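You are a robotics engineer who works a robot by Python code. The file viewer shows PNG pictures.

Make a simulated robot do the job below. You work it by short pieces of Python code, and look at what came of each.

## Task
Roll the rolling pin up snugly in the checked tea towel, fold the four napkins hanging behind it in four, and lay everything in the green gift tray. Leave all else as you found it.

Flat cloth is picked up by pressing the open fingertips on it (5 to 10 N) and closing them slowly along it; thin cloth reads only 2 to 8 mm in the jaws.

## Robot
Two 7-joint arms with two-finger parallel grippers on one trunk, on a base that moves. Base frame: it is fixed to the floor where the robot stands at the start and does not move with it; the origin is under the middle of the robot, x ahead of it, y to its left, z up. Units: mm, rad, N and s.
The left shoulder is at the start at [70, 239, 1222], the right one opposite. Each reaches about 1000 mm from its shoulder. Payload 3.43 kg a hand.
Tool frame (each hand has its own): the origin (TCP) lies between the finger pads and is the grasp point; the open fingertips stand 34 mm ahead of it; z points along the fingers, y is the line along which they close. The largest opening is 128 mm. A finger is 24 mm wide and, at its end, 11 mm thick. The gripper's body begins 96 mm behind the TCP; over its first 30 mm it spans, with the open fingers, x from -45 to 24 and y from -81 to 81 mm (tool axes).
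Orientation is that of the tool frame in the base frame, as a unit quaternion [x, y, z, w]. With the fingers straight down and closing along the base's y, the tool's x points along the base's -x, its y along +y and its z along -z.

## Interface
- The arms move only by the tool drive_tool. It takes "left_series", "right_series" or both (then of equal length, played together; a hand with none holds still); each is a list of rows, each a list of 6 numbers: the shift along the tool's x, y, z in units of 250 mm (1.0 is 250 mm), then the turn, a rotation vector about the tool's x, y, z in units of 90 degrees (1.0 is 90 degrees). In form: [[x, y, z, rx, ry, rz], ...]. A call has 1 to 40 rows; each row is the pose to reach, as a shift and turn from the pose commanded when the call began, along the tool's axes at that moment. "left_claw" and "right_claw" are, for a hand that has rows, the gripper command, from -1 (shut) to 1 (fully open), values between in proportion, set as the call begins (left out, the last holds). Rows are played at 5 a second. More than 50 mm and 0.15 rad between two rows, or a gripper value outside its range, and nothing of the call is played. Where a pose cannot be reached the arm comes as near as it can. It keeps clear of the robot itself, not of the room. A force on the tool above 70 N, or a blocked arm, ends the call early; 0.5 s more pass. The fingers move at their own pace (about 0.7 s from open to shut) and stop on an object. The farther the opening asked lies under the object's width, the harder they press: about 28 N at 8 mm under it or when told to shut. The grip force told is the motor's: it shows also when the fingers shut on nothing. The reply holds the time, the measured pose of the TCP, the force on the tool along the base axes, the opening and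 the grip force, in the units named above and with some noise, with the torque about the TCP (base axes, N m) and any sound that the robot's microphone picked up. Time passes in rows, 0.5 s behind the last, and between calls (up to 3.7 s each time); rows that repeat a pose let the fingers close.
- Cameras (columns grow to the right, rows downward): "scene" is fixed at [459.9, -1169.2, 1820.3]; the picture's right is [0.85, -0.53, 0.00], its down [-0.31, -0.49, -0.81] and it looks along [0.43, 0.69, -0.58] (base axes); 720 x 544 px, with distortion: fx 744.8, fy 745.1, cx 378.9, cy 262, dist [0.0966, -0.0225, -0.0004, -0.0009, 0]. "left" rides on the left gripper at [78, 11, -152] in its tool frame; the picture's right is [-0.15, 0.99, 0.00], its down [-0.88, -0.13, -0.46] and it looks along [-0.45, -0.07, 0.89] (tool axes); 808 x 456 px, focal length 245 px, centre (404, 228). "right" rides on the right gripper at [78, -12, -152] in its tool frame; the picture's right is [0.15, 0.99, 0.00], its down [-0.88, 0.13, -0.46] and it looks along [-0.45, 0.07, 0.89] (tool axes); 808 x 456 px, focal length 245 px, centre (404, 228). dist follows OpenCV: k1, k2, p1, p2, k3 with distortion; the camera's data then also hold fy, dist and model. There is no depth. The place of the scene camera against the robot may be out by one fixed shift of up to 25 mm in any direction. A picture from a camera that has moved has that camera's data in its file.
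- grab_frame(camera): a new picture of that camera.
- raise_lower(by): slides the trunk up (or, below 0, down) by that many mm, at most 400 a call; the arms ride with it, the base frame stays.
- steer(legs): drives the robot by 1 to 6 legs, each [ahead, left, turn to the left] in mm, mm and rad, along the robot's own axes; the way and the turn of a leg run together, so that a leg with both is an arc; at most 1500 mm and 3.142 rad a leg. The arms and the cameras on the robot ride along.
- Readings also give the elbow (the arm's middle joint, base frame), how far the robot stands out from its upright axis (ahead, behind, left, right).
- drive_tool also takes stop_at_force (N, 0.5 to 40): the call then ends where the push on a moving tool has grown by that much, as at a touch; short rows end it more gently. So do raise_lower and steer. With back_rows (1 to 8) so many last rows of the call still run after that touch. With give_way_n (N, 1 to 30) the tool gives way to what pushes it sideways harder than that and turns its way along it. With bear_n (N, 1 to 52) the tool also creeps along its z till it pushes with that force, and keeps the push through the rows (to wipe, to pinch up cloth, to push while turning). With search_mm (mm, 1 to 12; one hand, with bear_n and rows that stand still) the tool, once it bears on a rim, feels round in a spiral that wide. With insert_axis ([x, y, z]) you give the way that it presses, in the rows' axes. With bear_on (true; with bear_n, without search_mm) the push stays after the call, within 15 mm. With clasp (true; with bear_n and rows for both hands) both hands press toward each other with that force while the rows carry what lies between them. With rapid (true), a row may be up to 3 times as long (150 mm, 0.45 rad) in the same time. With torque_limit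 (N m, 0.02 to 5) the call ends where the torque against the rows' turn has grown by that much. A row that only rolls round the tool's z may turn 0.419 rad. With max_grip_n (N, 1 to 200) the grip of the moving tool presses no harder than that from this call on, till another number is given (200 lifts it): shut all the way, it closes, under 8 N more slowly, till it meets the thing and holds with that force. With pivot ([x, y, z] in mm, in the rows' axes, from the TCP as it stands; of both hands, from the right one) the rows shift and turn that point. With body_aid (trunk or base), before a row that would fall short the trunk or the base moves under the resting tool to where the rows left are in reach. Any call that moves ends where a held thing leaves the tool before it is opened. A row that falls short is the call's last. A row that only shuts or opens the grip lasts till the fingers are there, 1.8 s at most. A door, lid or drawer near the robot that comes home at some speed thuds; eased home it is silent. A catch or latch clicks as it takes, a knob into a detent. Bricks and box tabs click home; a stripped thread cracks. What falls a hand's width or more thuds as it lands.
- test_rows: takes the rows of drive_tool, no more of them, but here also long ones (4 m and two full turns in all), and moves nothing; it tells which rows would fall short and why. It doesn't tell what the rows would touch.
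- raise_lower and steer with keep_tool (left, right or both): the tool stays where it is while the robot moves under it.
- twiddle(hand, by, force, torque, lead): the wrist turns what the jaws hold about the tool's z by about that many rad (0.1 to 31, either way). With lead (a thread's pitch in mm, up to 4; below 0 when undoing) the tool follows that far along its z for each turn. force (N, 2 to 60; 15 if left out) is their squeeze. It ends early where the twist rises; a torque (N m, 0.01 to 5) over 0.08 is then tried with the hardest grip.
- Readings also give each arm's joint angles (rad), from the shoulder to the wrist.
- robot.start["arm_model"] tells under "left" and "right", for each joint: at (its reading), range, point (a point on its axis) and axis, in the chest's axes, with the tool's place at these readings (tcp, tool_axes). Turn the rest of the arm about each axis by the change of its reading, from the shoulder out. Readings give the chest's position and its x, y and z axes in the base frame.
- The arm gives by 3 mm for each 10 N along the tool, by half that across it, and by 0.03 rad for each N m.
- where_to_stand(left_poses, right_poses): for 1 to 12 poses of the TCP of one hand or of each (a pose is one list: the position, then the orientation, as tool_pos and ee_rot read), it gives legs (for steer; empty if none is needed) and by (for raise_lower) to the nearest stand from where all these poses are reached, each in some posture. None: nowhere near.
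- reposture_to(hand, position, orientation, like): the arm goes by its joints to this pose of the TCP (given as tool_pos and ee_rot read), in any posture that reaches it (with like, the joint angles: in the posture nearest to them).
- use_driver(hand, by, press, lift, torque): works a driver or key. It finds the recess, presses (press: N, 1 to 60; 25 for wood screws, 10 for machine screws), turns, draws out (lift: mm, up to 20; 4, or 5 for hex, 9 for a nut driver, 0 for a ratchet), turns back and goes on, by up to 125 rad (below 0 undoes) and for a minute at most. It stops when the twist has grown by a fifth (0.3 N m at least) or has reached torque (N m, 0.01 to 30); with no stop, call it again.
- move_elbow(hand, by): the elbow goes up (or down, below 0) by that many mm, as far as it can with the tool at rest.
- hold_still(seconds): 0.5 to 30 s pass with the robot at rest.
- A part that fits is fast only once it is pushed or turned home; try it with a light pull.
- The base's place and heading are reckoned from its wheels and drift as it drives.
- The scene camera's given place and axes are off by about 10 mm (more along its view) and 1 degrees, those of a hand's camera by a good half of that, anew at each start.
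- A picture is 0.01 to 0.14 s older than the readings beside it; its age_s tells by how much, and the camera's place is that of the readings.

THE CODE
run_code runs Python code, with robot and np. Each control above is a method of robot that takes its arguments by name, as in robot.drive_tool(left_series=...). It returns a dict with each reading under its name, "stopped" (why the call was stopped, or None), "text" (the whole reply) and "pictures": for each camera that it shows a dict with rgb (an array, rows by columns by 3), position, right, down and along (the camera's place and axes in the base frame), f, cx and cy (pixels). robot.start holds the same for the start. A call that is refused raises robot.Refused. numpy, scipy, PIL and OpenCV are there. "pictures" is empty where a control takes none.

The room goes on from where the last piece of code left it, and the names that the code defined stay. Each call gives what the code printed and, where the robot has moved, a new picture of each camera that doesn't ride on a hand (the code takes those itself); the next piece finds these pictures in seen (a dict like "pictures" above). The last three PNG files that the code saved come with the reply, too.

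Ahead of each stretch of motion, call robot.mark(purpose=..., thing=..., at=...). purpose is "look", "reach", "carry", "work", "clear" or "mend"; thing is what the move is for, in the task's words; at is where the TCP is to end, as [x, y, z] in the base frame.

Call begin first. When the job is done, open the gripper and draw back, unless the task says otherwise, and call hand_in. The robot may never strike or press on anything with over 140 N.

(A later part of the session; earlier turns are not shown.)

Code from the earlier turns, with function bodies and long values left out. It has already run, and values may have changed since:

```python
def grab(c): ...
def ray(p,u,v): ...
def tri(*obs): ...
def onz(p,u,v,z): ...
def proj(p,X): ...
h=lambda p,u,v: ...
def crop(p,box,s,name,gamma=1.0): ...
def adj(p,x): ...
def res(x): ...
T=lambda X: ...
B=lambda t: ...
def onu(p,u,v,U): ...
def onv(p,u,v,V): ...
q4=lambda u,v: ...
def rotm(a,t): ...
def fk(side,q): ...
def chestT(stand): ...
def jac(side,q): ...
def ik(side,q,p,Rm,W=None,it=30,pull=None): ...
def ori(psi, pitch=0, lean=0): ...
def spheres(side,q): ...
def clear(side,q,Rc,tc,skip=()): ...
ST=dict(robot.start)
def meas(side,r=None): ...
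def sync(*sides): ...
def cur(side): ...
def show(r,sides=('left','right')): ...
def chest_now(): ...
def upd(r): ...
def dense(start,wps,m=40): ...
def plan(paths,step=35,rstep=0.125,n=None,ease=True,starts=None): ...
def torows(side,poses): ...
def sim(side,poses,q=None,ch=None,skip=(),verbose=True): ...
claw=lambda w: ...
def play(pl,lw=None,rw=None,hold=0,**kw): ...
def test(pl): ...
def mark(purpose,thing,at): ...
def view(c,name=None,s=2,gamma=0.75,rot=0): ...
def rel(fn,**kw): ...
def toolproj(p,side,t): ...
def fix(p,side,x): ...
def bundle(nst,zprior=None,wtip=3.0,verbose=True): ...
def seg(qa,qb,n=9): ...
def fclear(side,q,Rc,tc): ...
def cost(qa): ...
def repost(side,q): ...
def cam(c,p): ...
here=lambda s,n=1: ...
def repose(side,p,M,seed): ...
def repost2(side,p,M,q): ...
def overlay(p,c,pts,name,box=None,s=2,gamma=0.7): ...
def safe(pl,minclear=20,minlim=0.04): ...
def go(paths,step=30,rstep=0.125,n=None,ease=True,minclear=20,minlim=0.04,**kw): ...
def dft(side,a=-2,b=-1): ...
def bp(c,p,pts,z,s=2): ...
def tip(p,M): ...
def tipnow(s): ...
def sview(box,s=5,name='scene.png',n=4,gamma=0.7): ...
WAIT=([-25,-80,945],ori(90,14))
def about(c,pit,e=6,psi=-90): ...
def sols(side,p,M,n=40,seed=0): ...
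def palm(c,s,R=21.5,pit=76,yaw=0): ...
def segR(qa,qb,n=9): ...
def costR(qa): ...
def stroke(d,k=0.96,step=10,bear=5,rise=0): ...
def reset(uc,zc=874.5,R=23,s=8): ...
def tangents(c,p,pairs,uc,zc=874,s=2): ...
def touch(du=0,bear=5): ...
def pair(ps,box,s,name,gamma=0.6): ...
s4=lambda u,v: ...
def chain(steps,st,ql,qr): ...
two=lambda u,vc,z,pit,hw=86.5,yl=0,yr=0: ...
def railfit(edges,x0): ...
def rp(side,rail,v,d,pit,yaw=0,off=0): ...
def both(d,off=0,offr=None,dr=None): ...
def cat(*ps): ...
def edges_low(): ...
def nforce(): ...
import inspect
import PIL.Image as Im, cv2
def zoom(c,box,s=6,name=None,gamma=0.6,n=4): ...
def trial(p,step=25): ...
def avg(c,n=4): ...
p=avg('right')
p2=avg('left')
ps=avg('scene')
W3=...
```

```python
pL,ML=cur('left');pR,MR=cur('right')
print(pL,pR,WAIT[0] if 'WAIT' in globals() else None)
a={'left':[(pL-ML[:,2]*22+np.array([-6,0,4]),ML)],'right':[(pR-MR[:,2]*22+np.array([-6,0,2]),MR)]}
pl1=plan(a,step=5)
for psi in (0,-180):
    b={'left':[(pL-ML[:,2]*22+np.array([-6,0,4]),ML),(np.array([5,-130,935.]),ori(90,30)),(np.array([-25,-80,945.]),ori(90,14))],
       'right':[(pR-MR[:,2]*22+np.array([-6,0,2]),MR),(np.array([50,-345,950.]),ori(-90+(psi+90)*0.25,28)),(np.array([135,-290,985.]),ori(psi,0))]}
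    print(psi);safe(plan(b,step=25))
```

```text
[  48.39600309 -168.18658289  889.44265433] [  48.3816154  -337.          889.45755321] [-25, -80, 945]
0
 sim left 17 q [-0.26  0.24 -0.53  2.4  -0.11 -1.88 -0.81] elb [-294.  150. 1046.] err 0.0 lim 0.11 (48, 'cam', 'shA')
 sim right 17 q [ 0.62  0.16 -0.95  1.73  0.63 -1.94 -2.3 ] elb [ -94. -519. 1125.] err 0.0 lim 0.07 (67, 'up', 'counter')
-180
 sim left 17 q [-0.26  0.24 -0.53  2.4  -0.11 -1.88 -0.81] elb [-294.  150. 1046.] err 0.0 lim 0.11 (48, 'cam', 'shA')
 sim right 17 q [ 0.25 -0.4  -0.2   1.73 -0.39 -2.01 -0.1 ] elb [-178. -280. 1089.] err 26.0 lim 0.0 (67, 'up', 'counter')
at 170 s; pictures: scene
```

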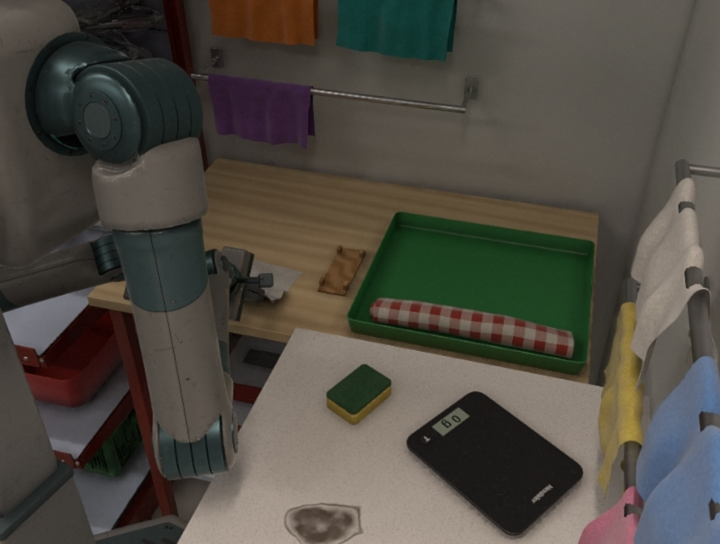

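```python
mark('clear','white napkin',[120,-270,990])
pl1['left']=[cur('left')]*1+list(pl1['left']);pl1['right']=[cur('right')]*1+list(pl1['right'])
r=play(pl1,lw=24,rw=16,max_grip_n=200)
b={'left':[(np.array([5,-130,935.]),ori(90,30)),(np.array([-25,-80,945.]),ori(90,14))],
   'right':[(np.array([50,-335,950.]),ori(-80,28)),(np.array([115,-272,990.]),ori(-55,10))]}
r=go(b,step=28,lw=40,rw=40)
view('left');pr=view('right')
```

```text
t 171.9 stopped: None {}
  left p [  25.8 -171.3  910.1] z [ 0.69  0.03 -0.72] F [-1.3 -0.1 -0.6] w 24.1 g 0.0 elb [-310.  110. 1042.] q [-0.26  0.16 -0.81  2.08 -0.75 -1.4  -0.55] (109, 'body', 'table')
  right p [  27.  -339.   905.5] z [ 0.7   0.   -0.72] F [-0.3 -1.2  0.3] w 16.1 g 0.0 elb [-447. -475. 1046.] q [-0.28  0.22 -0.61  2.11 -0.31 -1.05 -1.1 ] (74, 'up', 'counter')
 sim left 8 q [-0.26  0.24 -0.52  2.4  -0.11 -1.88 -0.81] elb [-296.  149. 1046.] err 0.0 lim 0.11 (48, 'cam', 'shA')
 sim right 8 q [ 0.35  0.01 -0.73  1.9   0.17 -2.   -1.61] elb [-174. -441. 1066.] err 0.0 lim 0.01 (61, 'up', 'counter')
t 175.0 stopped: None {}
  left p [-25.6 -82.4 944.9] z [ 0.24 -0.01 -0.97] F [-0.8 -0.5  0.1] w 40.1 g 0.1 elb [-298.  150. 1048.] q [-0.27  0.24 -0.53  2.41 -0.12 -1.87 -0.81] (52, 'cam', 'shA')
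  right p [ 114.3 -273.7  987.4] z [ 0.18 -0.   -0.98] F [-0.5 -0.8  1. ] w 40.1 g 0.0 elb [-176. -442. 1063.] q [ 0.34  0.01 -0.73  1.92  0.16 -2.   -1.61] (93, 'up', 'counter')
at 175 s; pictures: scene, left.png, right.png
```

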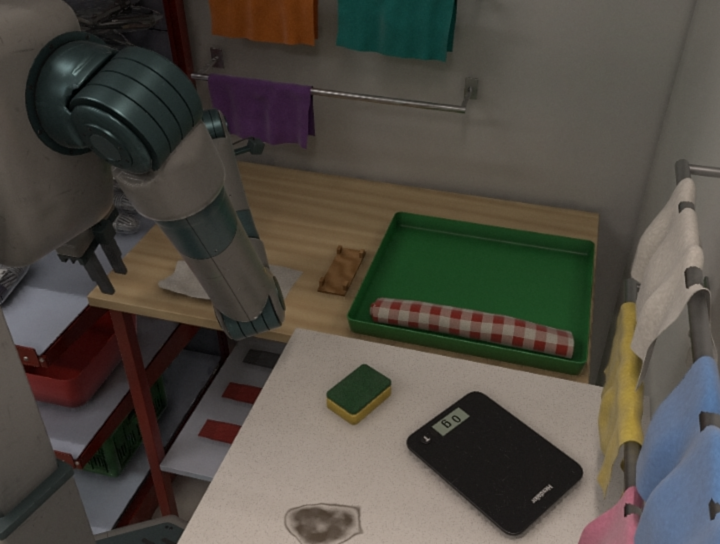

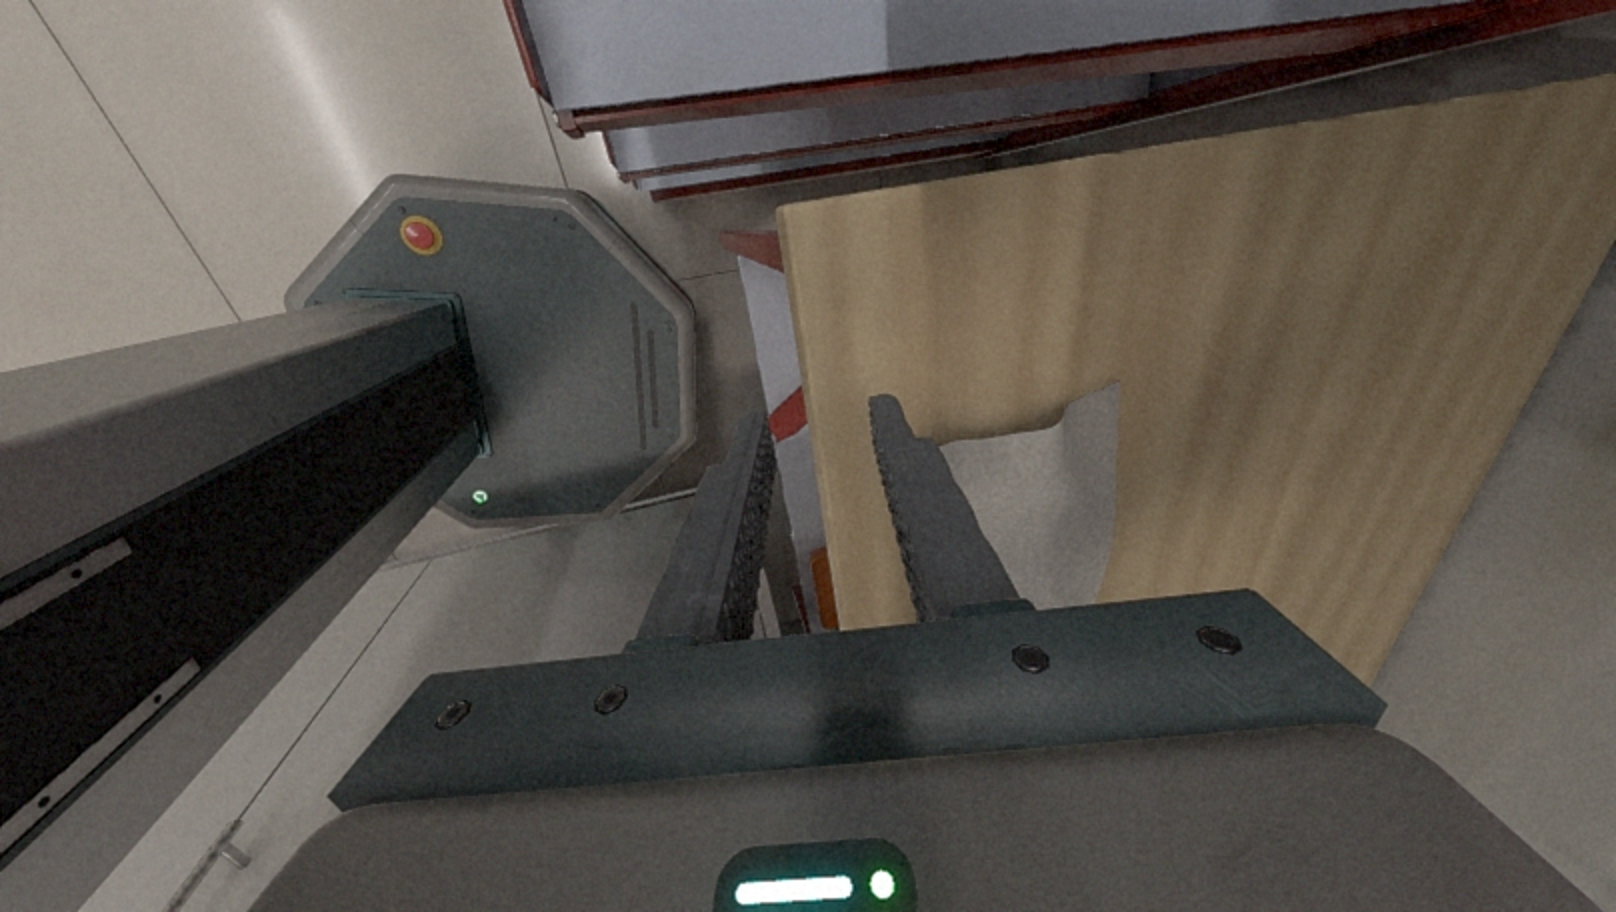

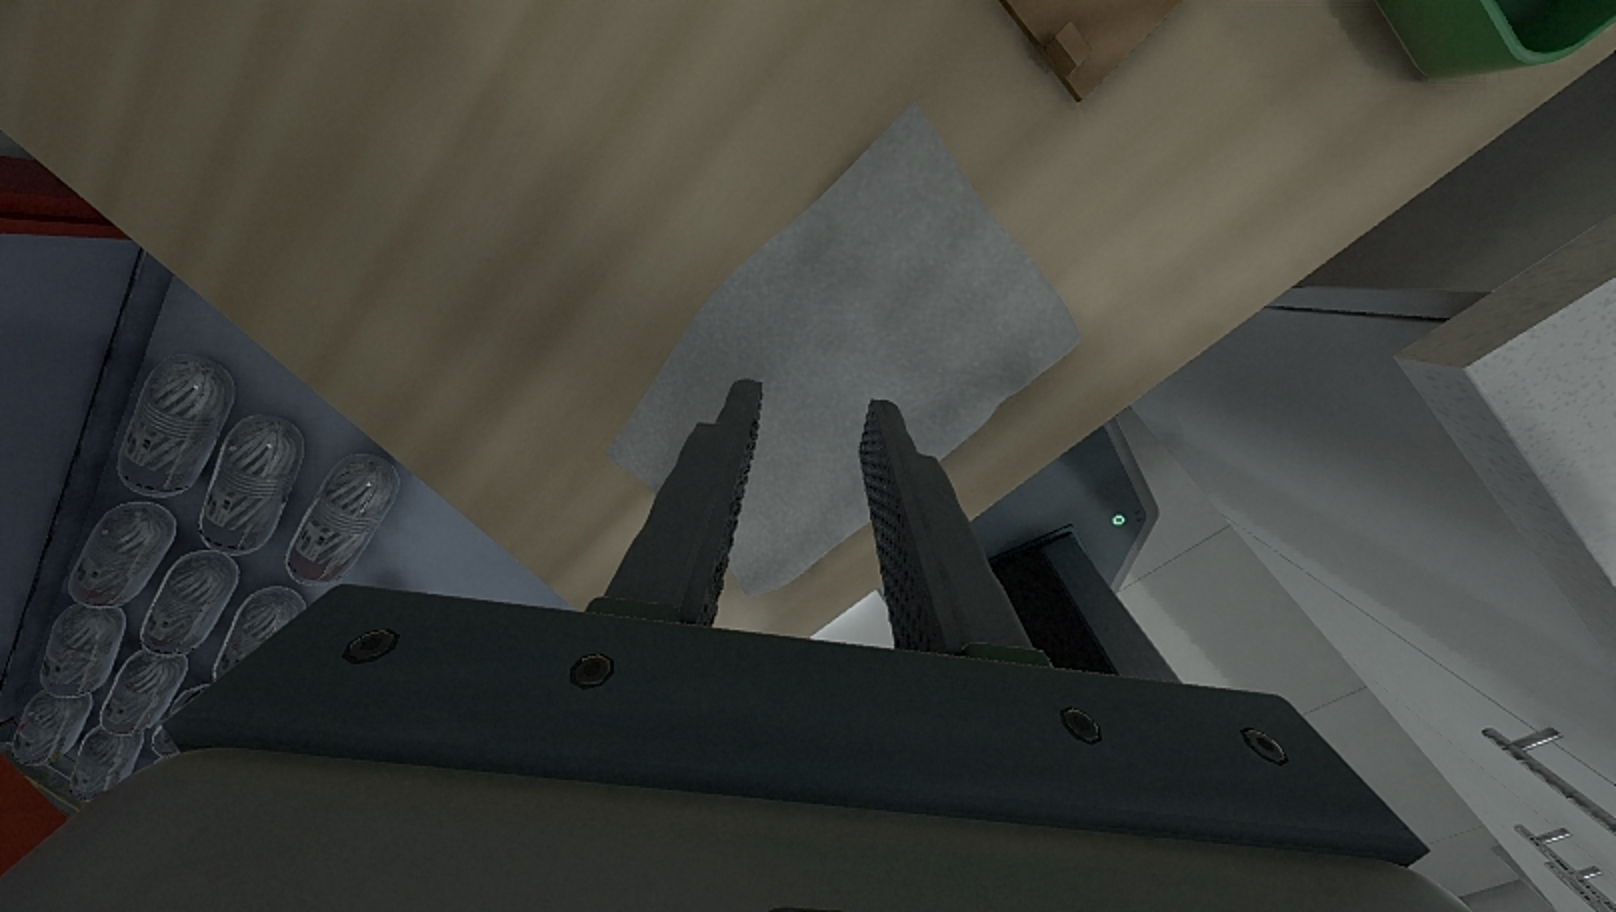

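```python
pr=zoom('right',(560,60,1140,640),4,gamma=0.9);pl_=zoom('left',(880,340,1180,640),6,gamma=0.9)
print(bp('right',pr,[(915,102),(1080,340),(748,596),(609,451),(730,273),(998,408)],854))
print(bp('left',pl_,[(1118,382),(1060,425),(940,443)],854))
sview((140,240,320,320),7)
```

```text
[[ 187.  -392.6  854. ]
 [  42.4 -380.   854. ]
 [  50.7 -119.   854. ]
 [ 187.5 -130.8  854. ]
 [ 201.5 -270.6  854. ]
 [  41.8 -326.6  854. ]]
[[ 184.4 -124.1  854. ]
 [ 145.8 -143.7  854. ]
 [  64.8 -135.2  854. ]]
at 175 s; pictures: right_z.png, left_z.png, scene.png
```

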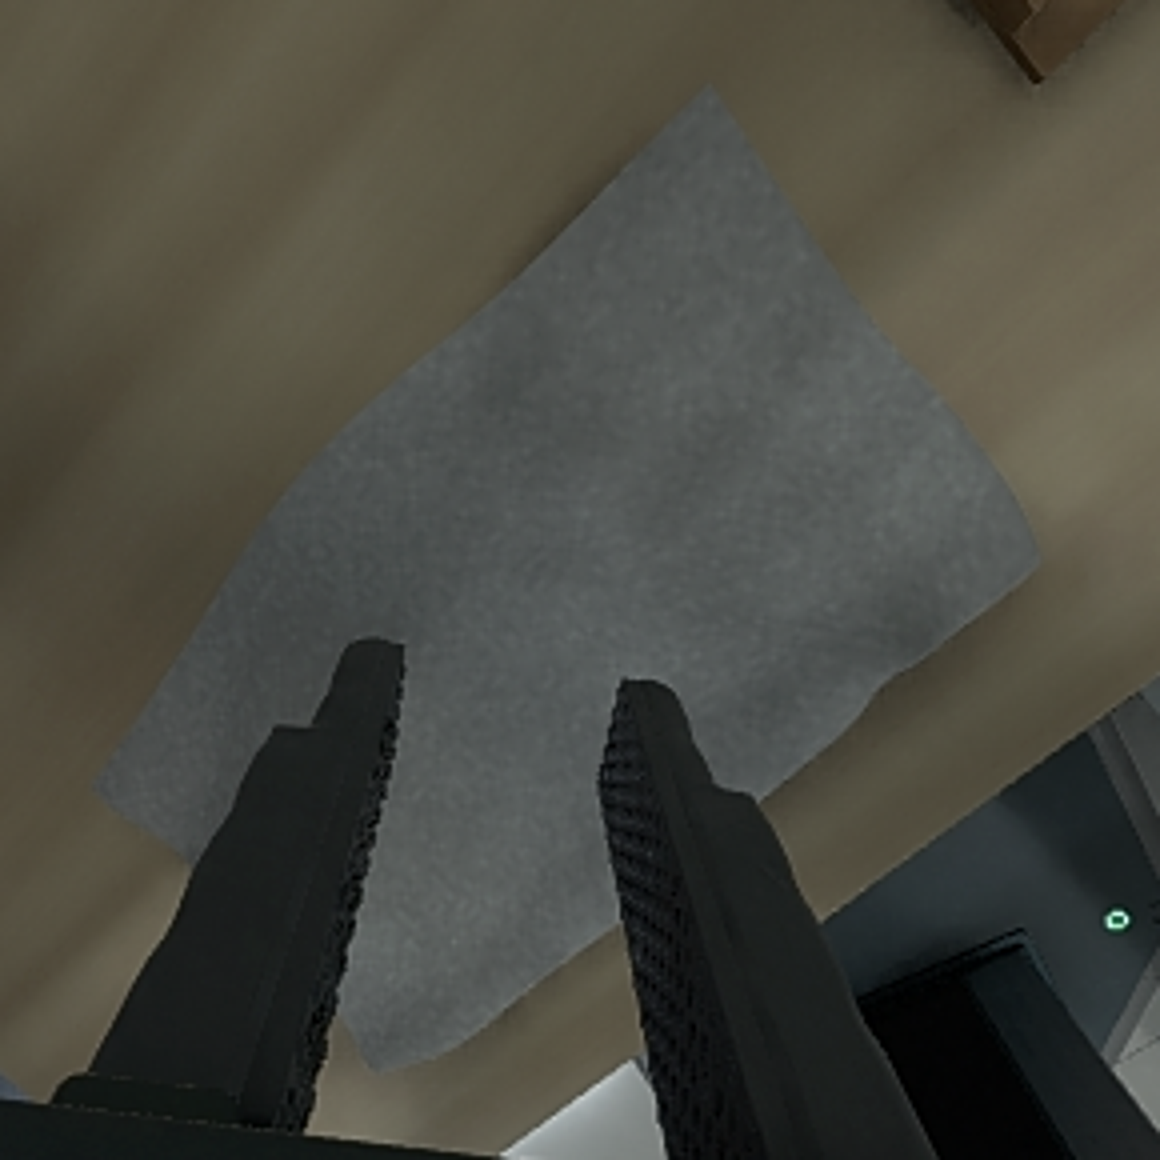

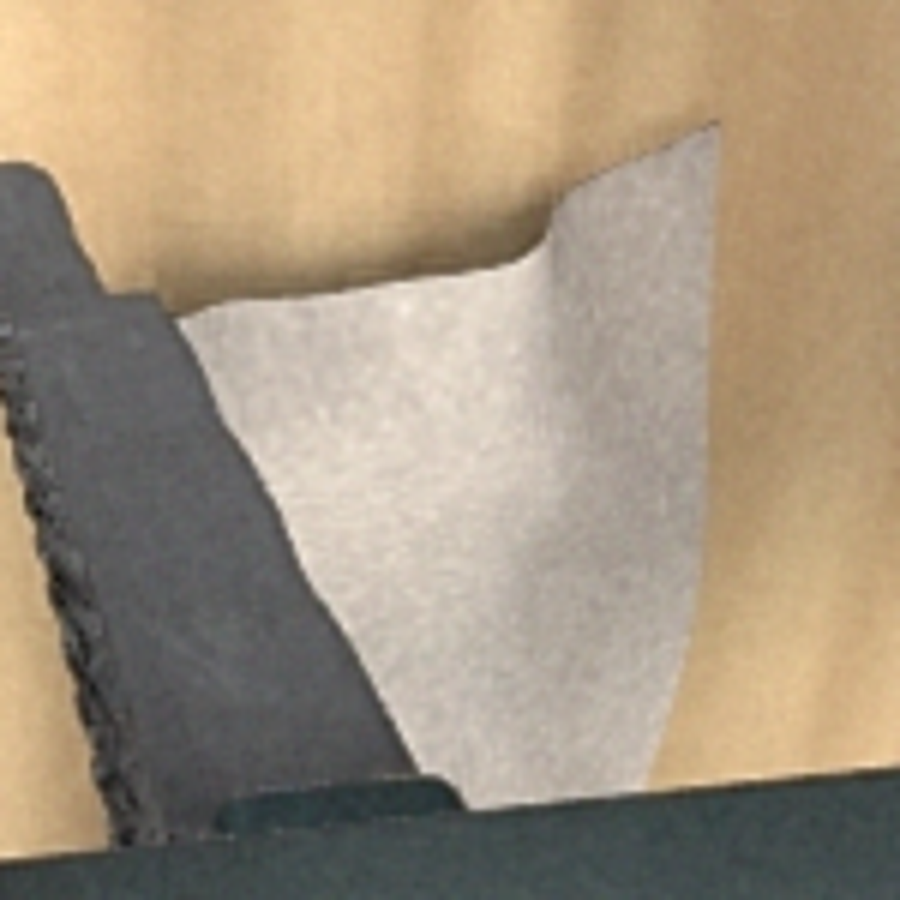

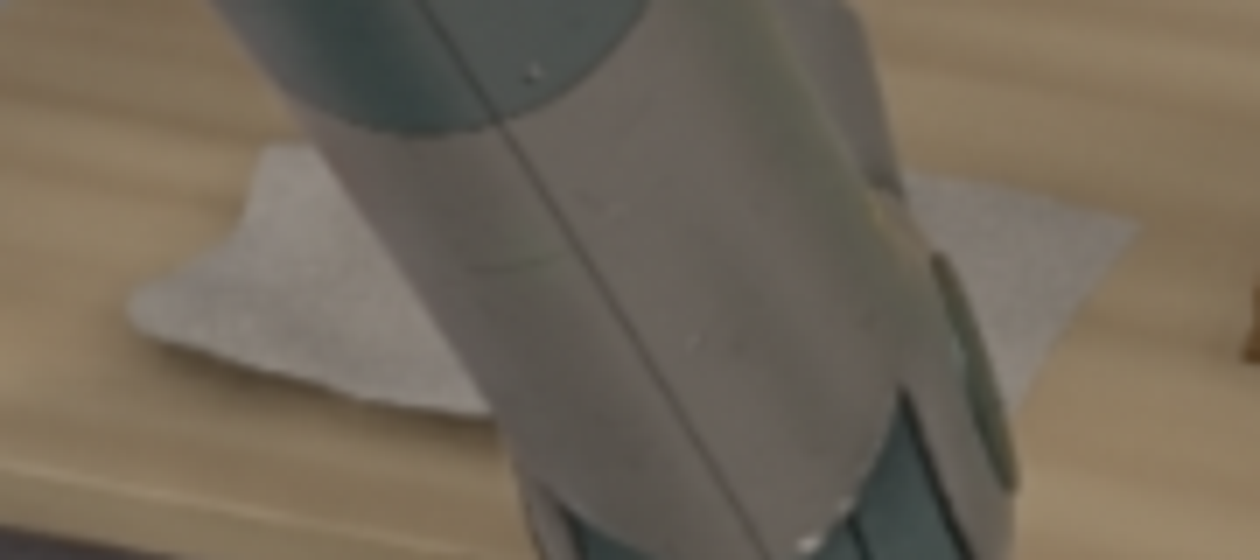

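```python
ps=avg('scene')
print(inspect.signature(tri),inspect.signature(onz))
def ray(c,p,u,v,s=2):
    a=bp(c,p,[(u,v)],850,s)[0];b=bp(c,p,[(u,v)],1000,s)[0];d=b-a;return a,d/np.linalg.norm(d)
def tr(*rs):
    A=np.zeros((3,3));b=np.zeros(3)
    for a,d in rs:
        P=np.eye(3)-np.outer(d,d);A+=P;b+=P@a
    x=np.linalg.solve(A,b);return x.round(1),[round(float(np.linalg.norm((np.eye(3)-np.outer(d,d))@(x-a))),1) for a,d in rs]
print('far left',tr(ray('left',pl_,1119,381),ray('right',pr,607,452)))
print('far left',tr(ray('left',pl_,1119,381),ray('scene',ps,177.4,260.5,1)))
print('near left',tr(ray('right',pr,748,596),ray('scene',ps,157.9,283.1,1)))
print('far right',tr(ray('right',pr,915,102),ray('scene',ps,140+1140/7-.5,240+225/7-.5,1)))
print('kink',tr(ray('left',pl_,1064,405),ray('scene',ps,173.1,273.1,1)),tr(ray('left',pl_,1055,427),ray('scene',ps,173.1,273.1,1)))
print(bp('scene',ps,[(177.4,260.5),(173.1,273.1),(165,279),(157.9,283.1),(160,287),(210,299)],852,s=1))
```

```text
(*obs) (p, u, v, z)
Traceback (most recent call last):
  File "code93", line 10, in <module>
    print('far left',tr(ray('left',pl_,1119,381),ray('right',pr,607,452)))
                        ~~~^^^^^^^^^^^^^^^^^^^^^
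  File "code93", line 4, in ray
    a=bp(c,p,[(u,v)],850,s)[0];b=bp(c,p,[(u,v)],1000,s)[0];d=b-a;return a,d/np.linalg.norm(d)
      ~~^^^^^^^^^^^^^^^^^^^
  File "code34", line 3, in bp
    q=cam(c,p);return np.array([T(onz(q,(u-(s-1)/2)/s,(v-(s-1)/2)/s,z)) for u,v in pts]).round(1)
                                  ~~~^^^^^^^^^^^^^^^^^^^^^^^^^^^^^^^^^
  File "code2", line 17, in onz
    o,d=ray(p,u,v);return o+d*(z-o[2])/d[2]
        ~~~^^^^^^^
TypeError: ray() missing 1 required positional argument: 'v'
at 175 s; pictures: none, as the robot has not moved
```

```python
def ray(p,u,v):
    fy=p.get('fy',p['f'])
    if p.get('dist') is not None:
        K=np.array([[p['f'],0,p['cx']],[0,fy,p['cy']],[0,0,1.]])
        x,y=cv2.undistortPoints(np.array([[[u,v]]],float),K,np.array(p['dist'],float))[0,0]
    else: x,y=(u-p['cx'])/p['f'],(v-p['cy'])/fy
    d=np.array(p['right'])*x+np.array(p['down'])*y+np.array(p['along'])
    return np.array(p['position'],float),d/np.linalg.norm(d)
print(bp('right',pr,[(915,102),(1080,340)],854), ps.keys())
def ry(c,p,u,v,s=2):
    a=bp(c,p,[(u,v)],750,s)[0];b=bp(c,p,[(u,v)],1000,s)[0];d=b-a;return a,d/np.linalg.norm(d)
print('far left',tr(ry('left',pl_,1119,381),ry('right',pr,607,452)))
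print('far left',tr(ry('left',pl_,1119,381),ry('scene',ps,177.4,260.5,1)))
print('near left',tr(ry('right',pr,748,596),ry('scene',ps,157.9,283.1,1)))
print('far right',tr(ry('right',pr,915,102),ry('scene',ps,140+1140/7-.5,240+225/7-.5,1)))
print('kink',tr(ry('left',pl_,1064,405),ry('scene',ps,173.1,273.1,1)),tr(ry('left',pl_,1055,427),ry('scene',ps,173.1,273.1,1)))
print(bp('scene',ps,[(177.4,260.5),(173.1,273.1),(165,279),(157.9,283.1),(160,287),(210,299)],852,s=1))
```

```text
[[ 187.  -392.6  854. ]
 [  42.4 -380.   854. ]] dict_keys(['position', 'right', 'down', 'along', 'f', 'cx', 'cy', 'fy', 'dist', 'model', 'age_s', 'rgb', 'st'])
far left (array([ 189. , -125.9,  849.7]), [0.3, 0.3])
far left (array([ 164. , -115.8,  857.3]), [12.6, 12.6])
near left (array([  53.8, -126.1,  864. ]), [0.2, 0.2])
far right (array([ 187.1, -392.7,  850.6]), [0.7, 0.7])
kink (array([ 130.5, -124.1,  851.1]), [15.0, 15.0]) (array([ 118.5, -131.8,  860.7]), [14.4, 14.4])
[[ 150.8 -117.6  852. ]
 [ 107.  -130.2  852. ]
 [  83.9 -123.7  852. ]
 [  67.3 -116.4  852. ]
 [  56.5 -127.   852. ]
 [  47.2 -243.3  852. ]]
at 175 s; pictures: none, as the robot has not moved
```

```python
G=np.array([110,-256,0.]);MG=ori(-2.6,0)
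mark('reach','white napkin',[110,-256,885])
r=go({'right':[(np.array([111,-260,935.]),ori(-14,2)),(np.array([110,-256,903.]),MG),(np.array([110,-256,890.]),MG)]},step=18,rw=44,minlim=0.0)
r=play({'right':here('right',5)} if not isinstance(here('right',5),dict) else here('right',5),bear_n=7)
view('right');view('left')
```

```text
sim right 10 q [ 0.48  0.1  -0.98  1.59  0.46 -1.77 -2.31] elb [-138. -482. 1088.] err 0.0 lim 0.01 (96, 'up', 'counter')
t 177.5 stopped: None {}
  right p [ 109.5 -257.5  887.6] z [ 0. -0. -1.] F [ 0.3 -0.4  0.8] w 44.2 g 0.1 elb [-138. -487. 1086.] q [ 0.48  0.11 -1.    1.61  0.46 -1.77 -2.3 ] (114, 'up', 'counter')
t 178.6 stopped: None {}
  right p [ 109.9 -257.6  885.4] z [ 0. -0. -1.] F [-1.3 -1.   7.9] w 44.2 g 0.1 elb [-138. -487. 1086.] q [ 0.48  0.11 -1.    1.6   0.46 -1.76 -2.3 ] (114, 'up', 'counter')
at 179 s; pictures: scene, right.png, left.png
```

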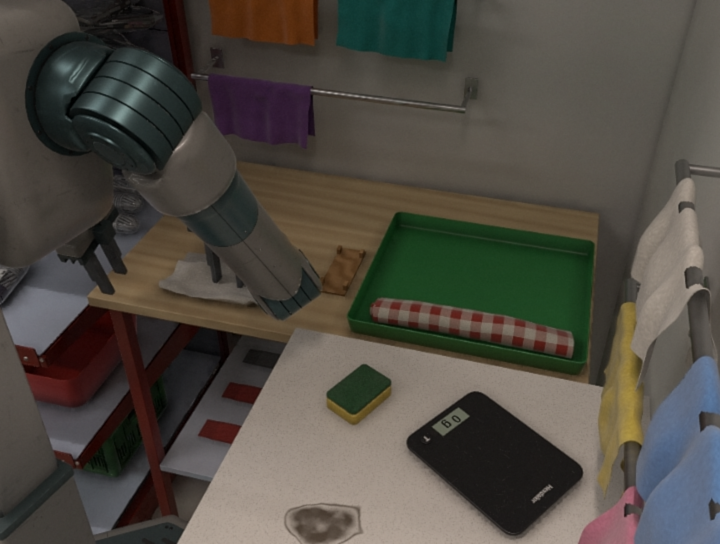

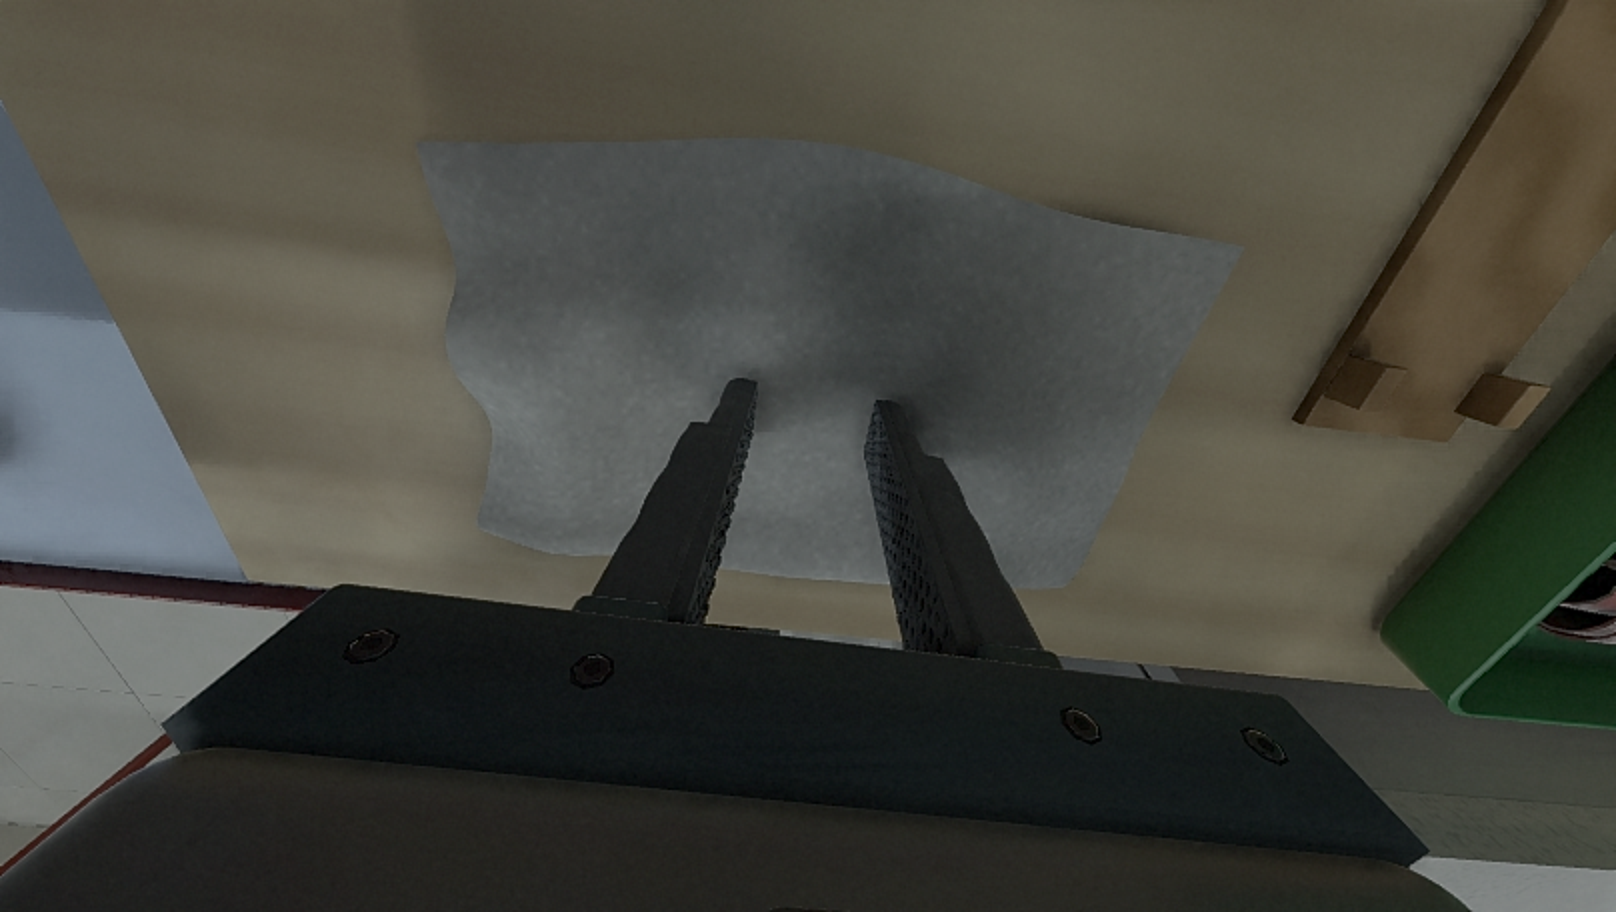

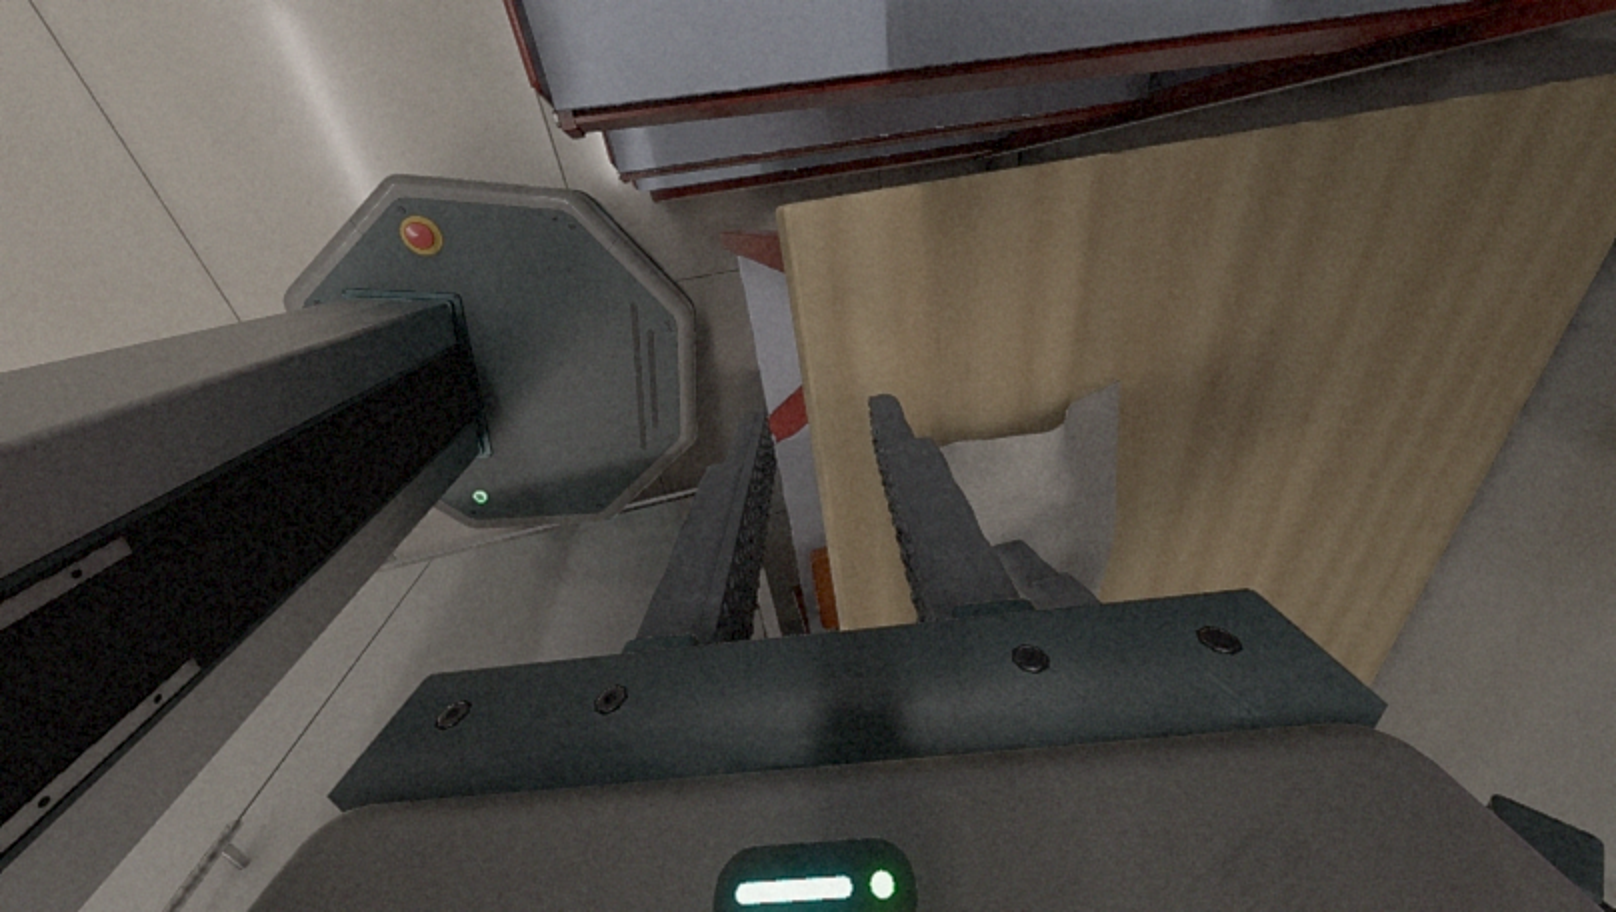

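```python
mark('work','white napkin',[110,-256,885])
def still(side,n): 
    h_=here(side,n); return h_ if isinstance(h_,dict) else {side:h_}
r=play(still('right',6),rw=0,bear_n=7,max_grip_n=22)
view('right');view('left');sview((140,230,320,330),6)
```

```text
t 181.2 stopped: None {}
  right p [ 110.4 -258.   885.5] z [-0. -0. -1.] F [-1.1 -0.9  5.9] w 1.9 g 27.7 elb [-137. -488. 1087.] q [ 0.48  0.11 -1.    1.6   0.46 -1.76 -2.3 ] (115, 'up', 'counter')
at 181 s; pictures: scene, right.png, left.png, scene.png
```

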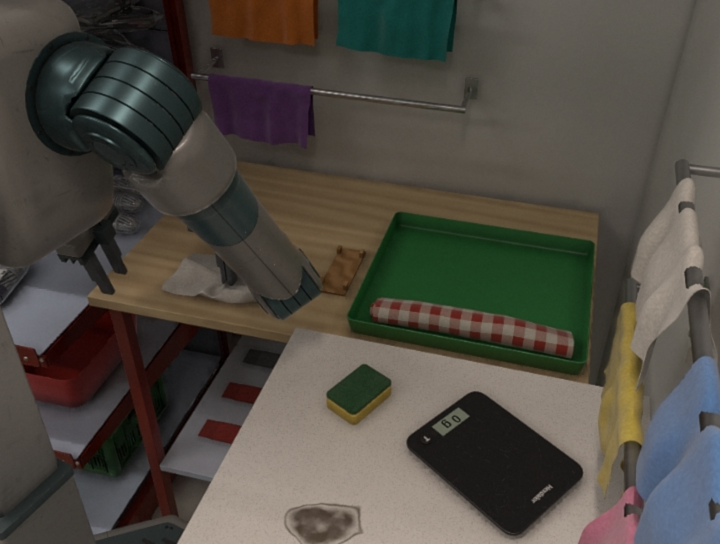

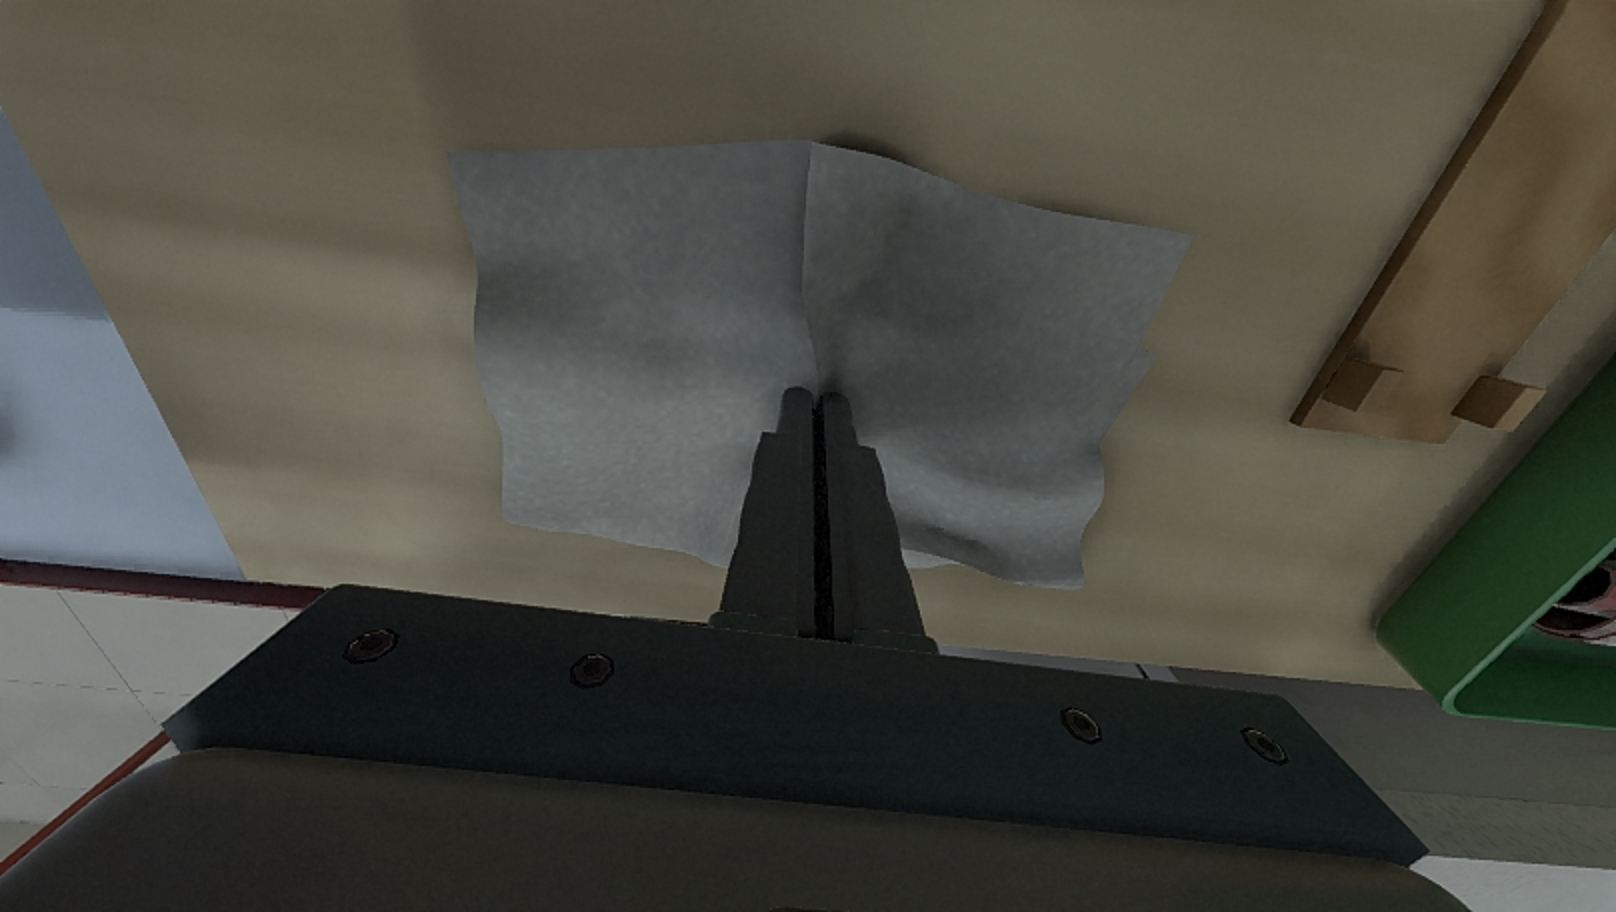

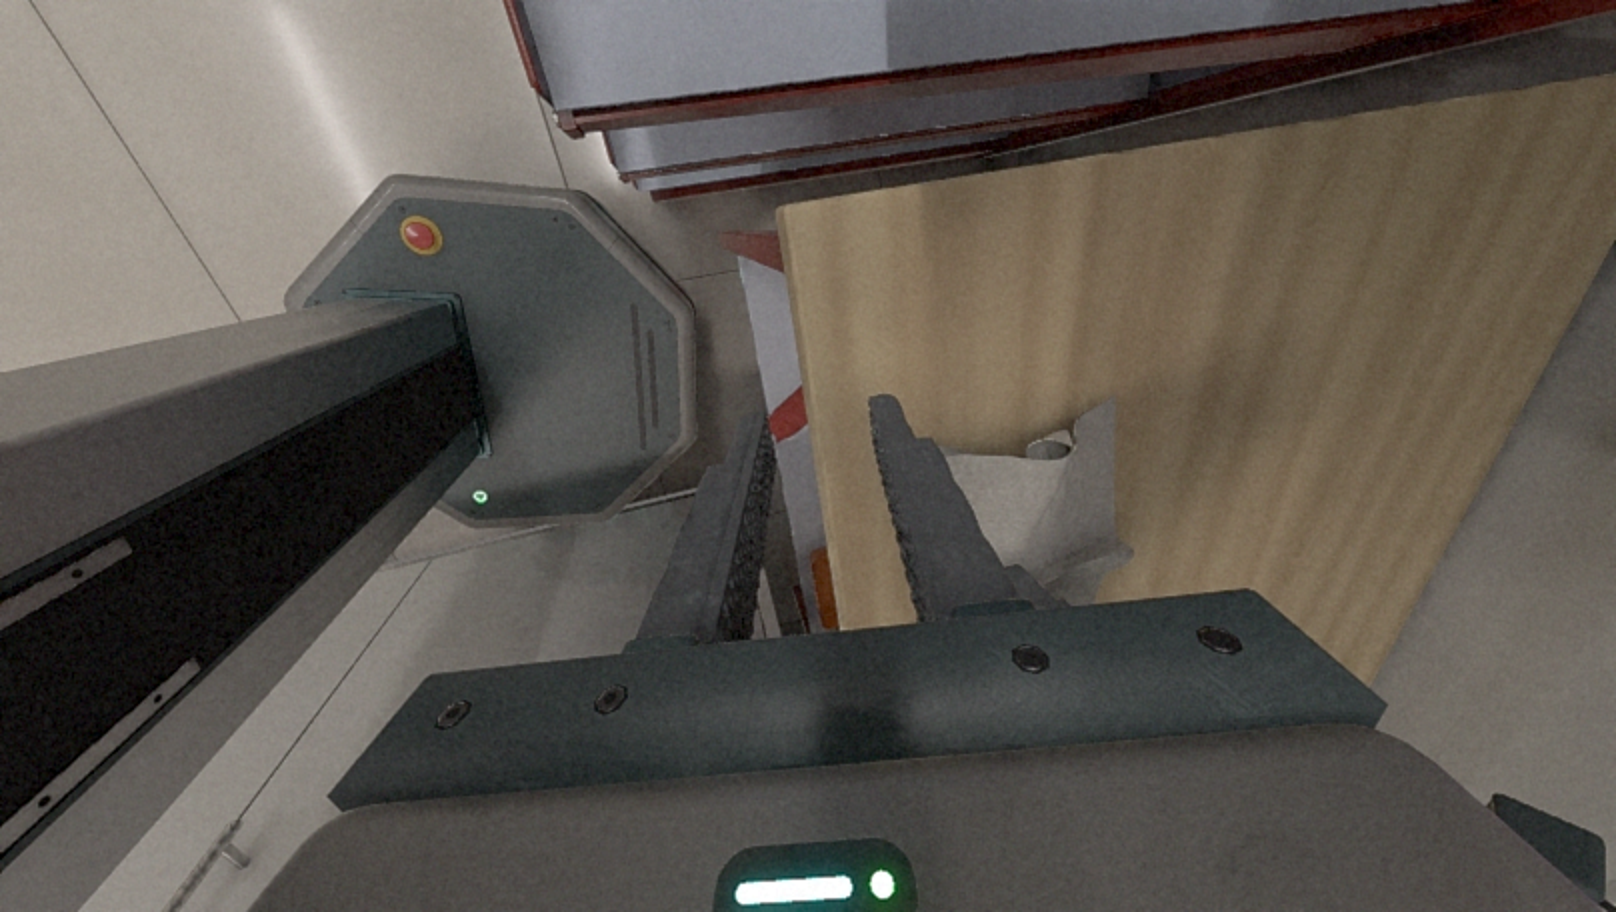

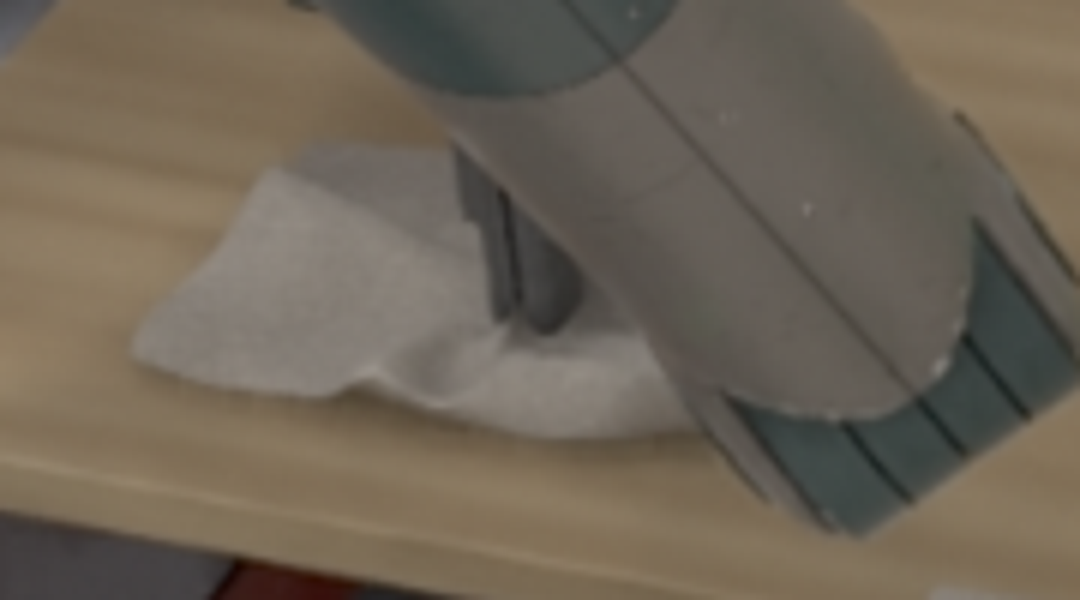

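```python
pr=zoom('right',(1000,200,1240,620),6,gamma=0.9,n=8);pl_=zoom('left',(920,370,1160,620),9,gamma=0.9,n=8)
print(bp('right',pr,[(1155,355),(1140,348),(1190,237),(1082,587),(505,520),(448,152)],852))
print(bp('left',pl_,[(1028,445),(1070,433),(1113,400)],852))
```

```text
[[ 150.6 -379.5  852. ]
 [ 152.4 -373.   852. ]
 [ 189.6 -373.8  852. ]
 [  41.3 -393.7  852. ]
 [  47.6 -131.1  852. ]
 [ 185.8 -136.1  852. ]]
[[ 125.4 -153.2  852. ]
 [ 155.3 -152.4  852. ]
 [ 184.5 -136.7  852. ]]
at 181 s; pictures: right_z.png, left_z.png
```

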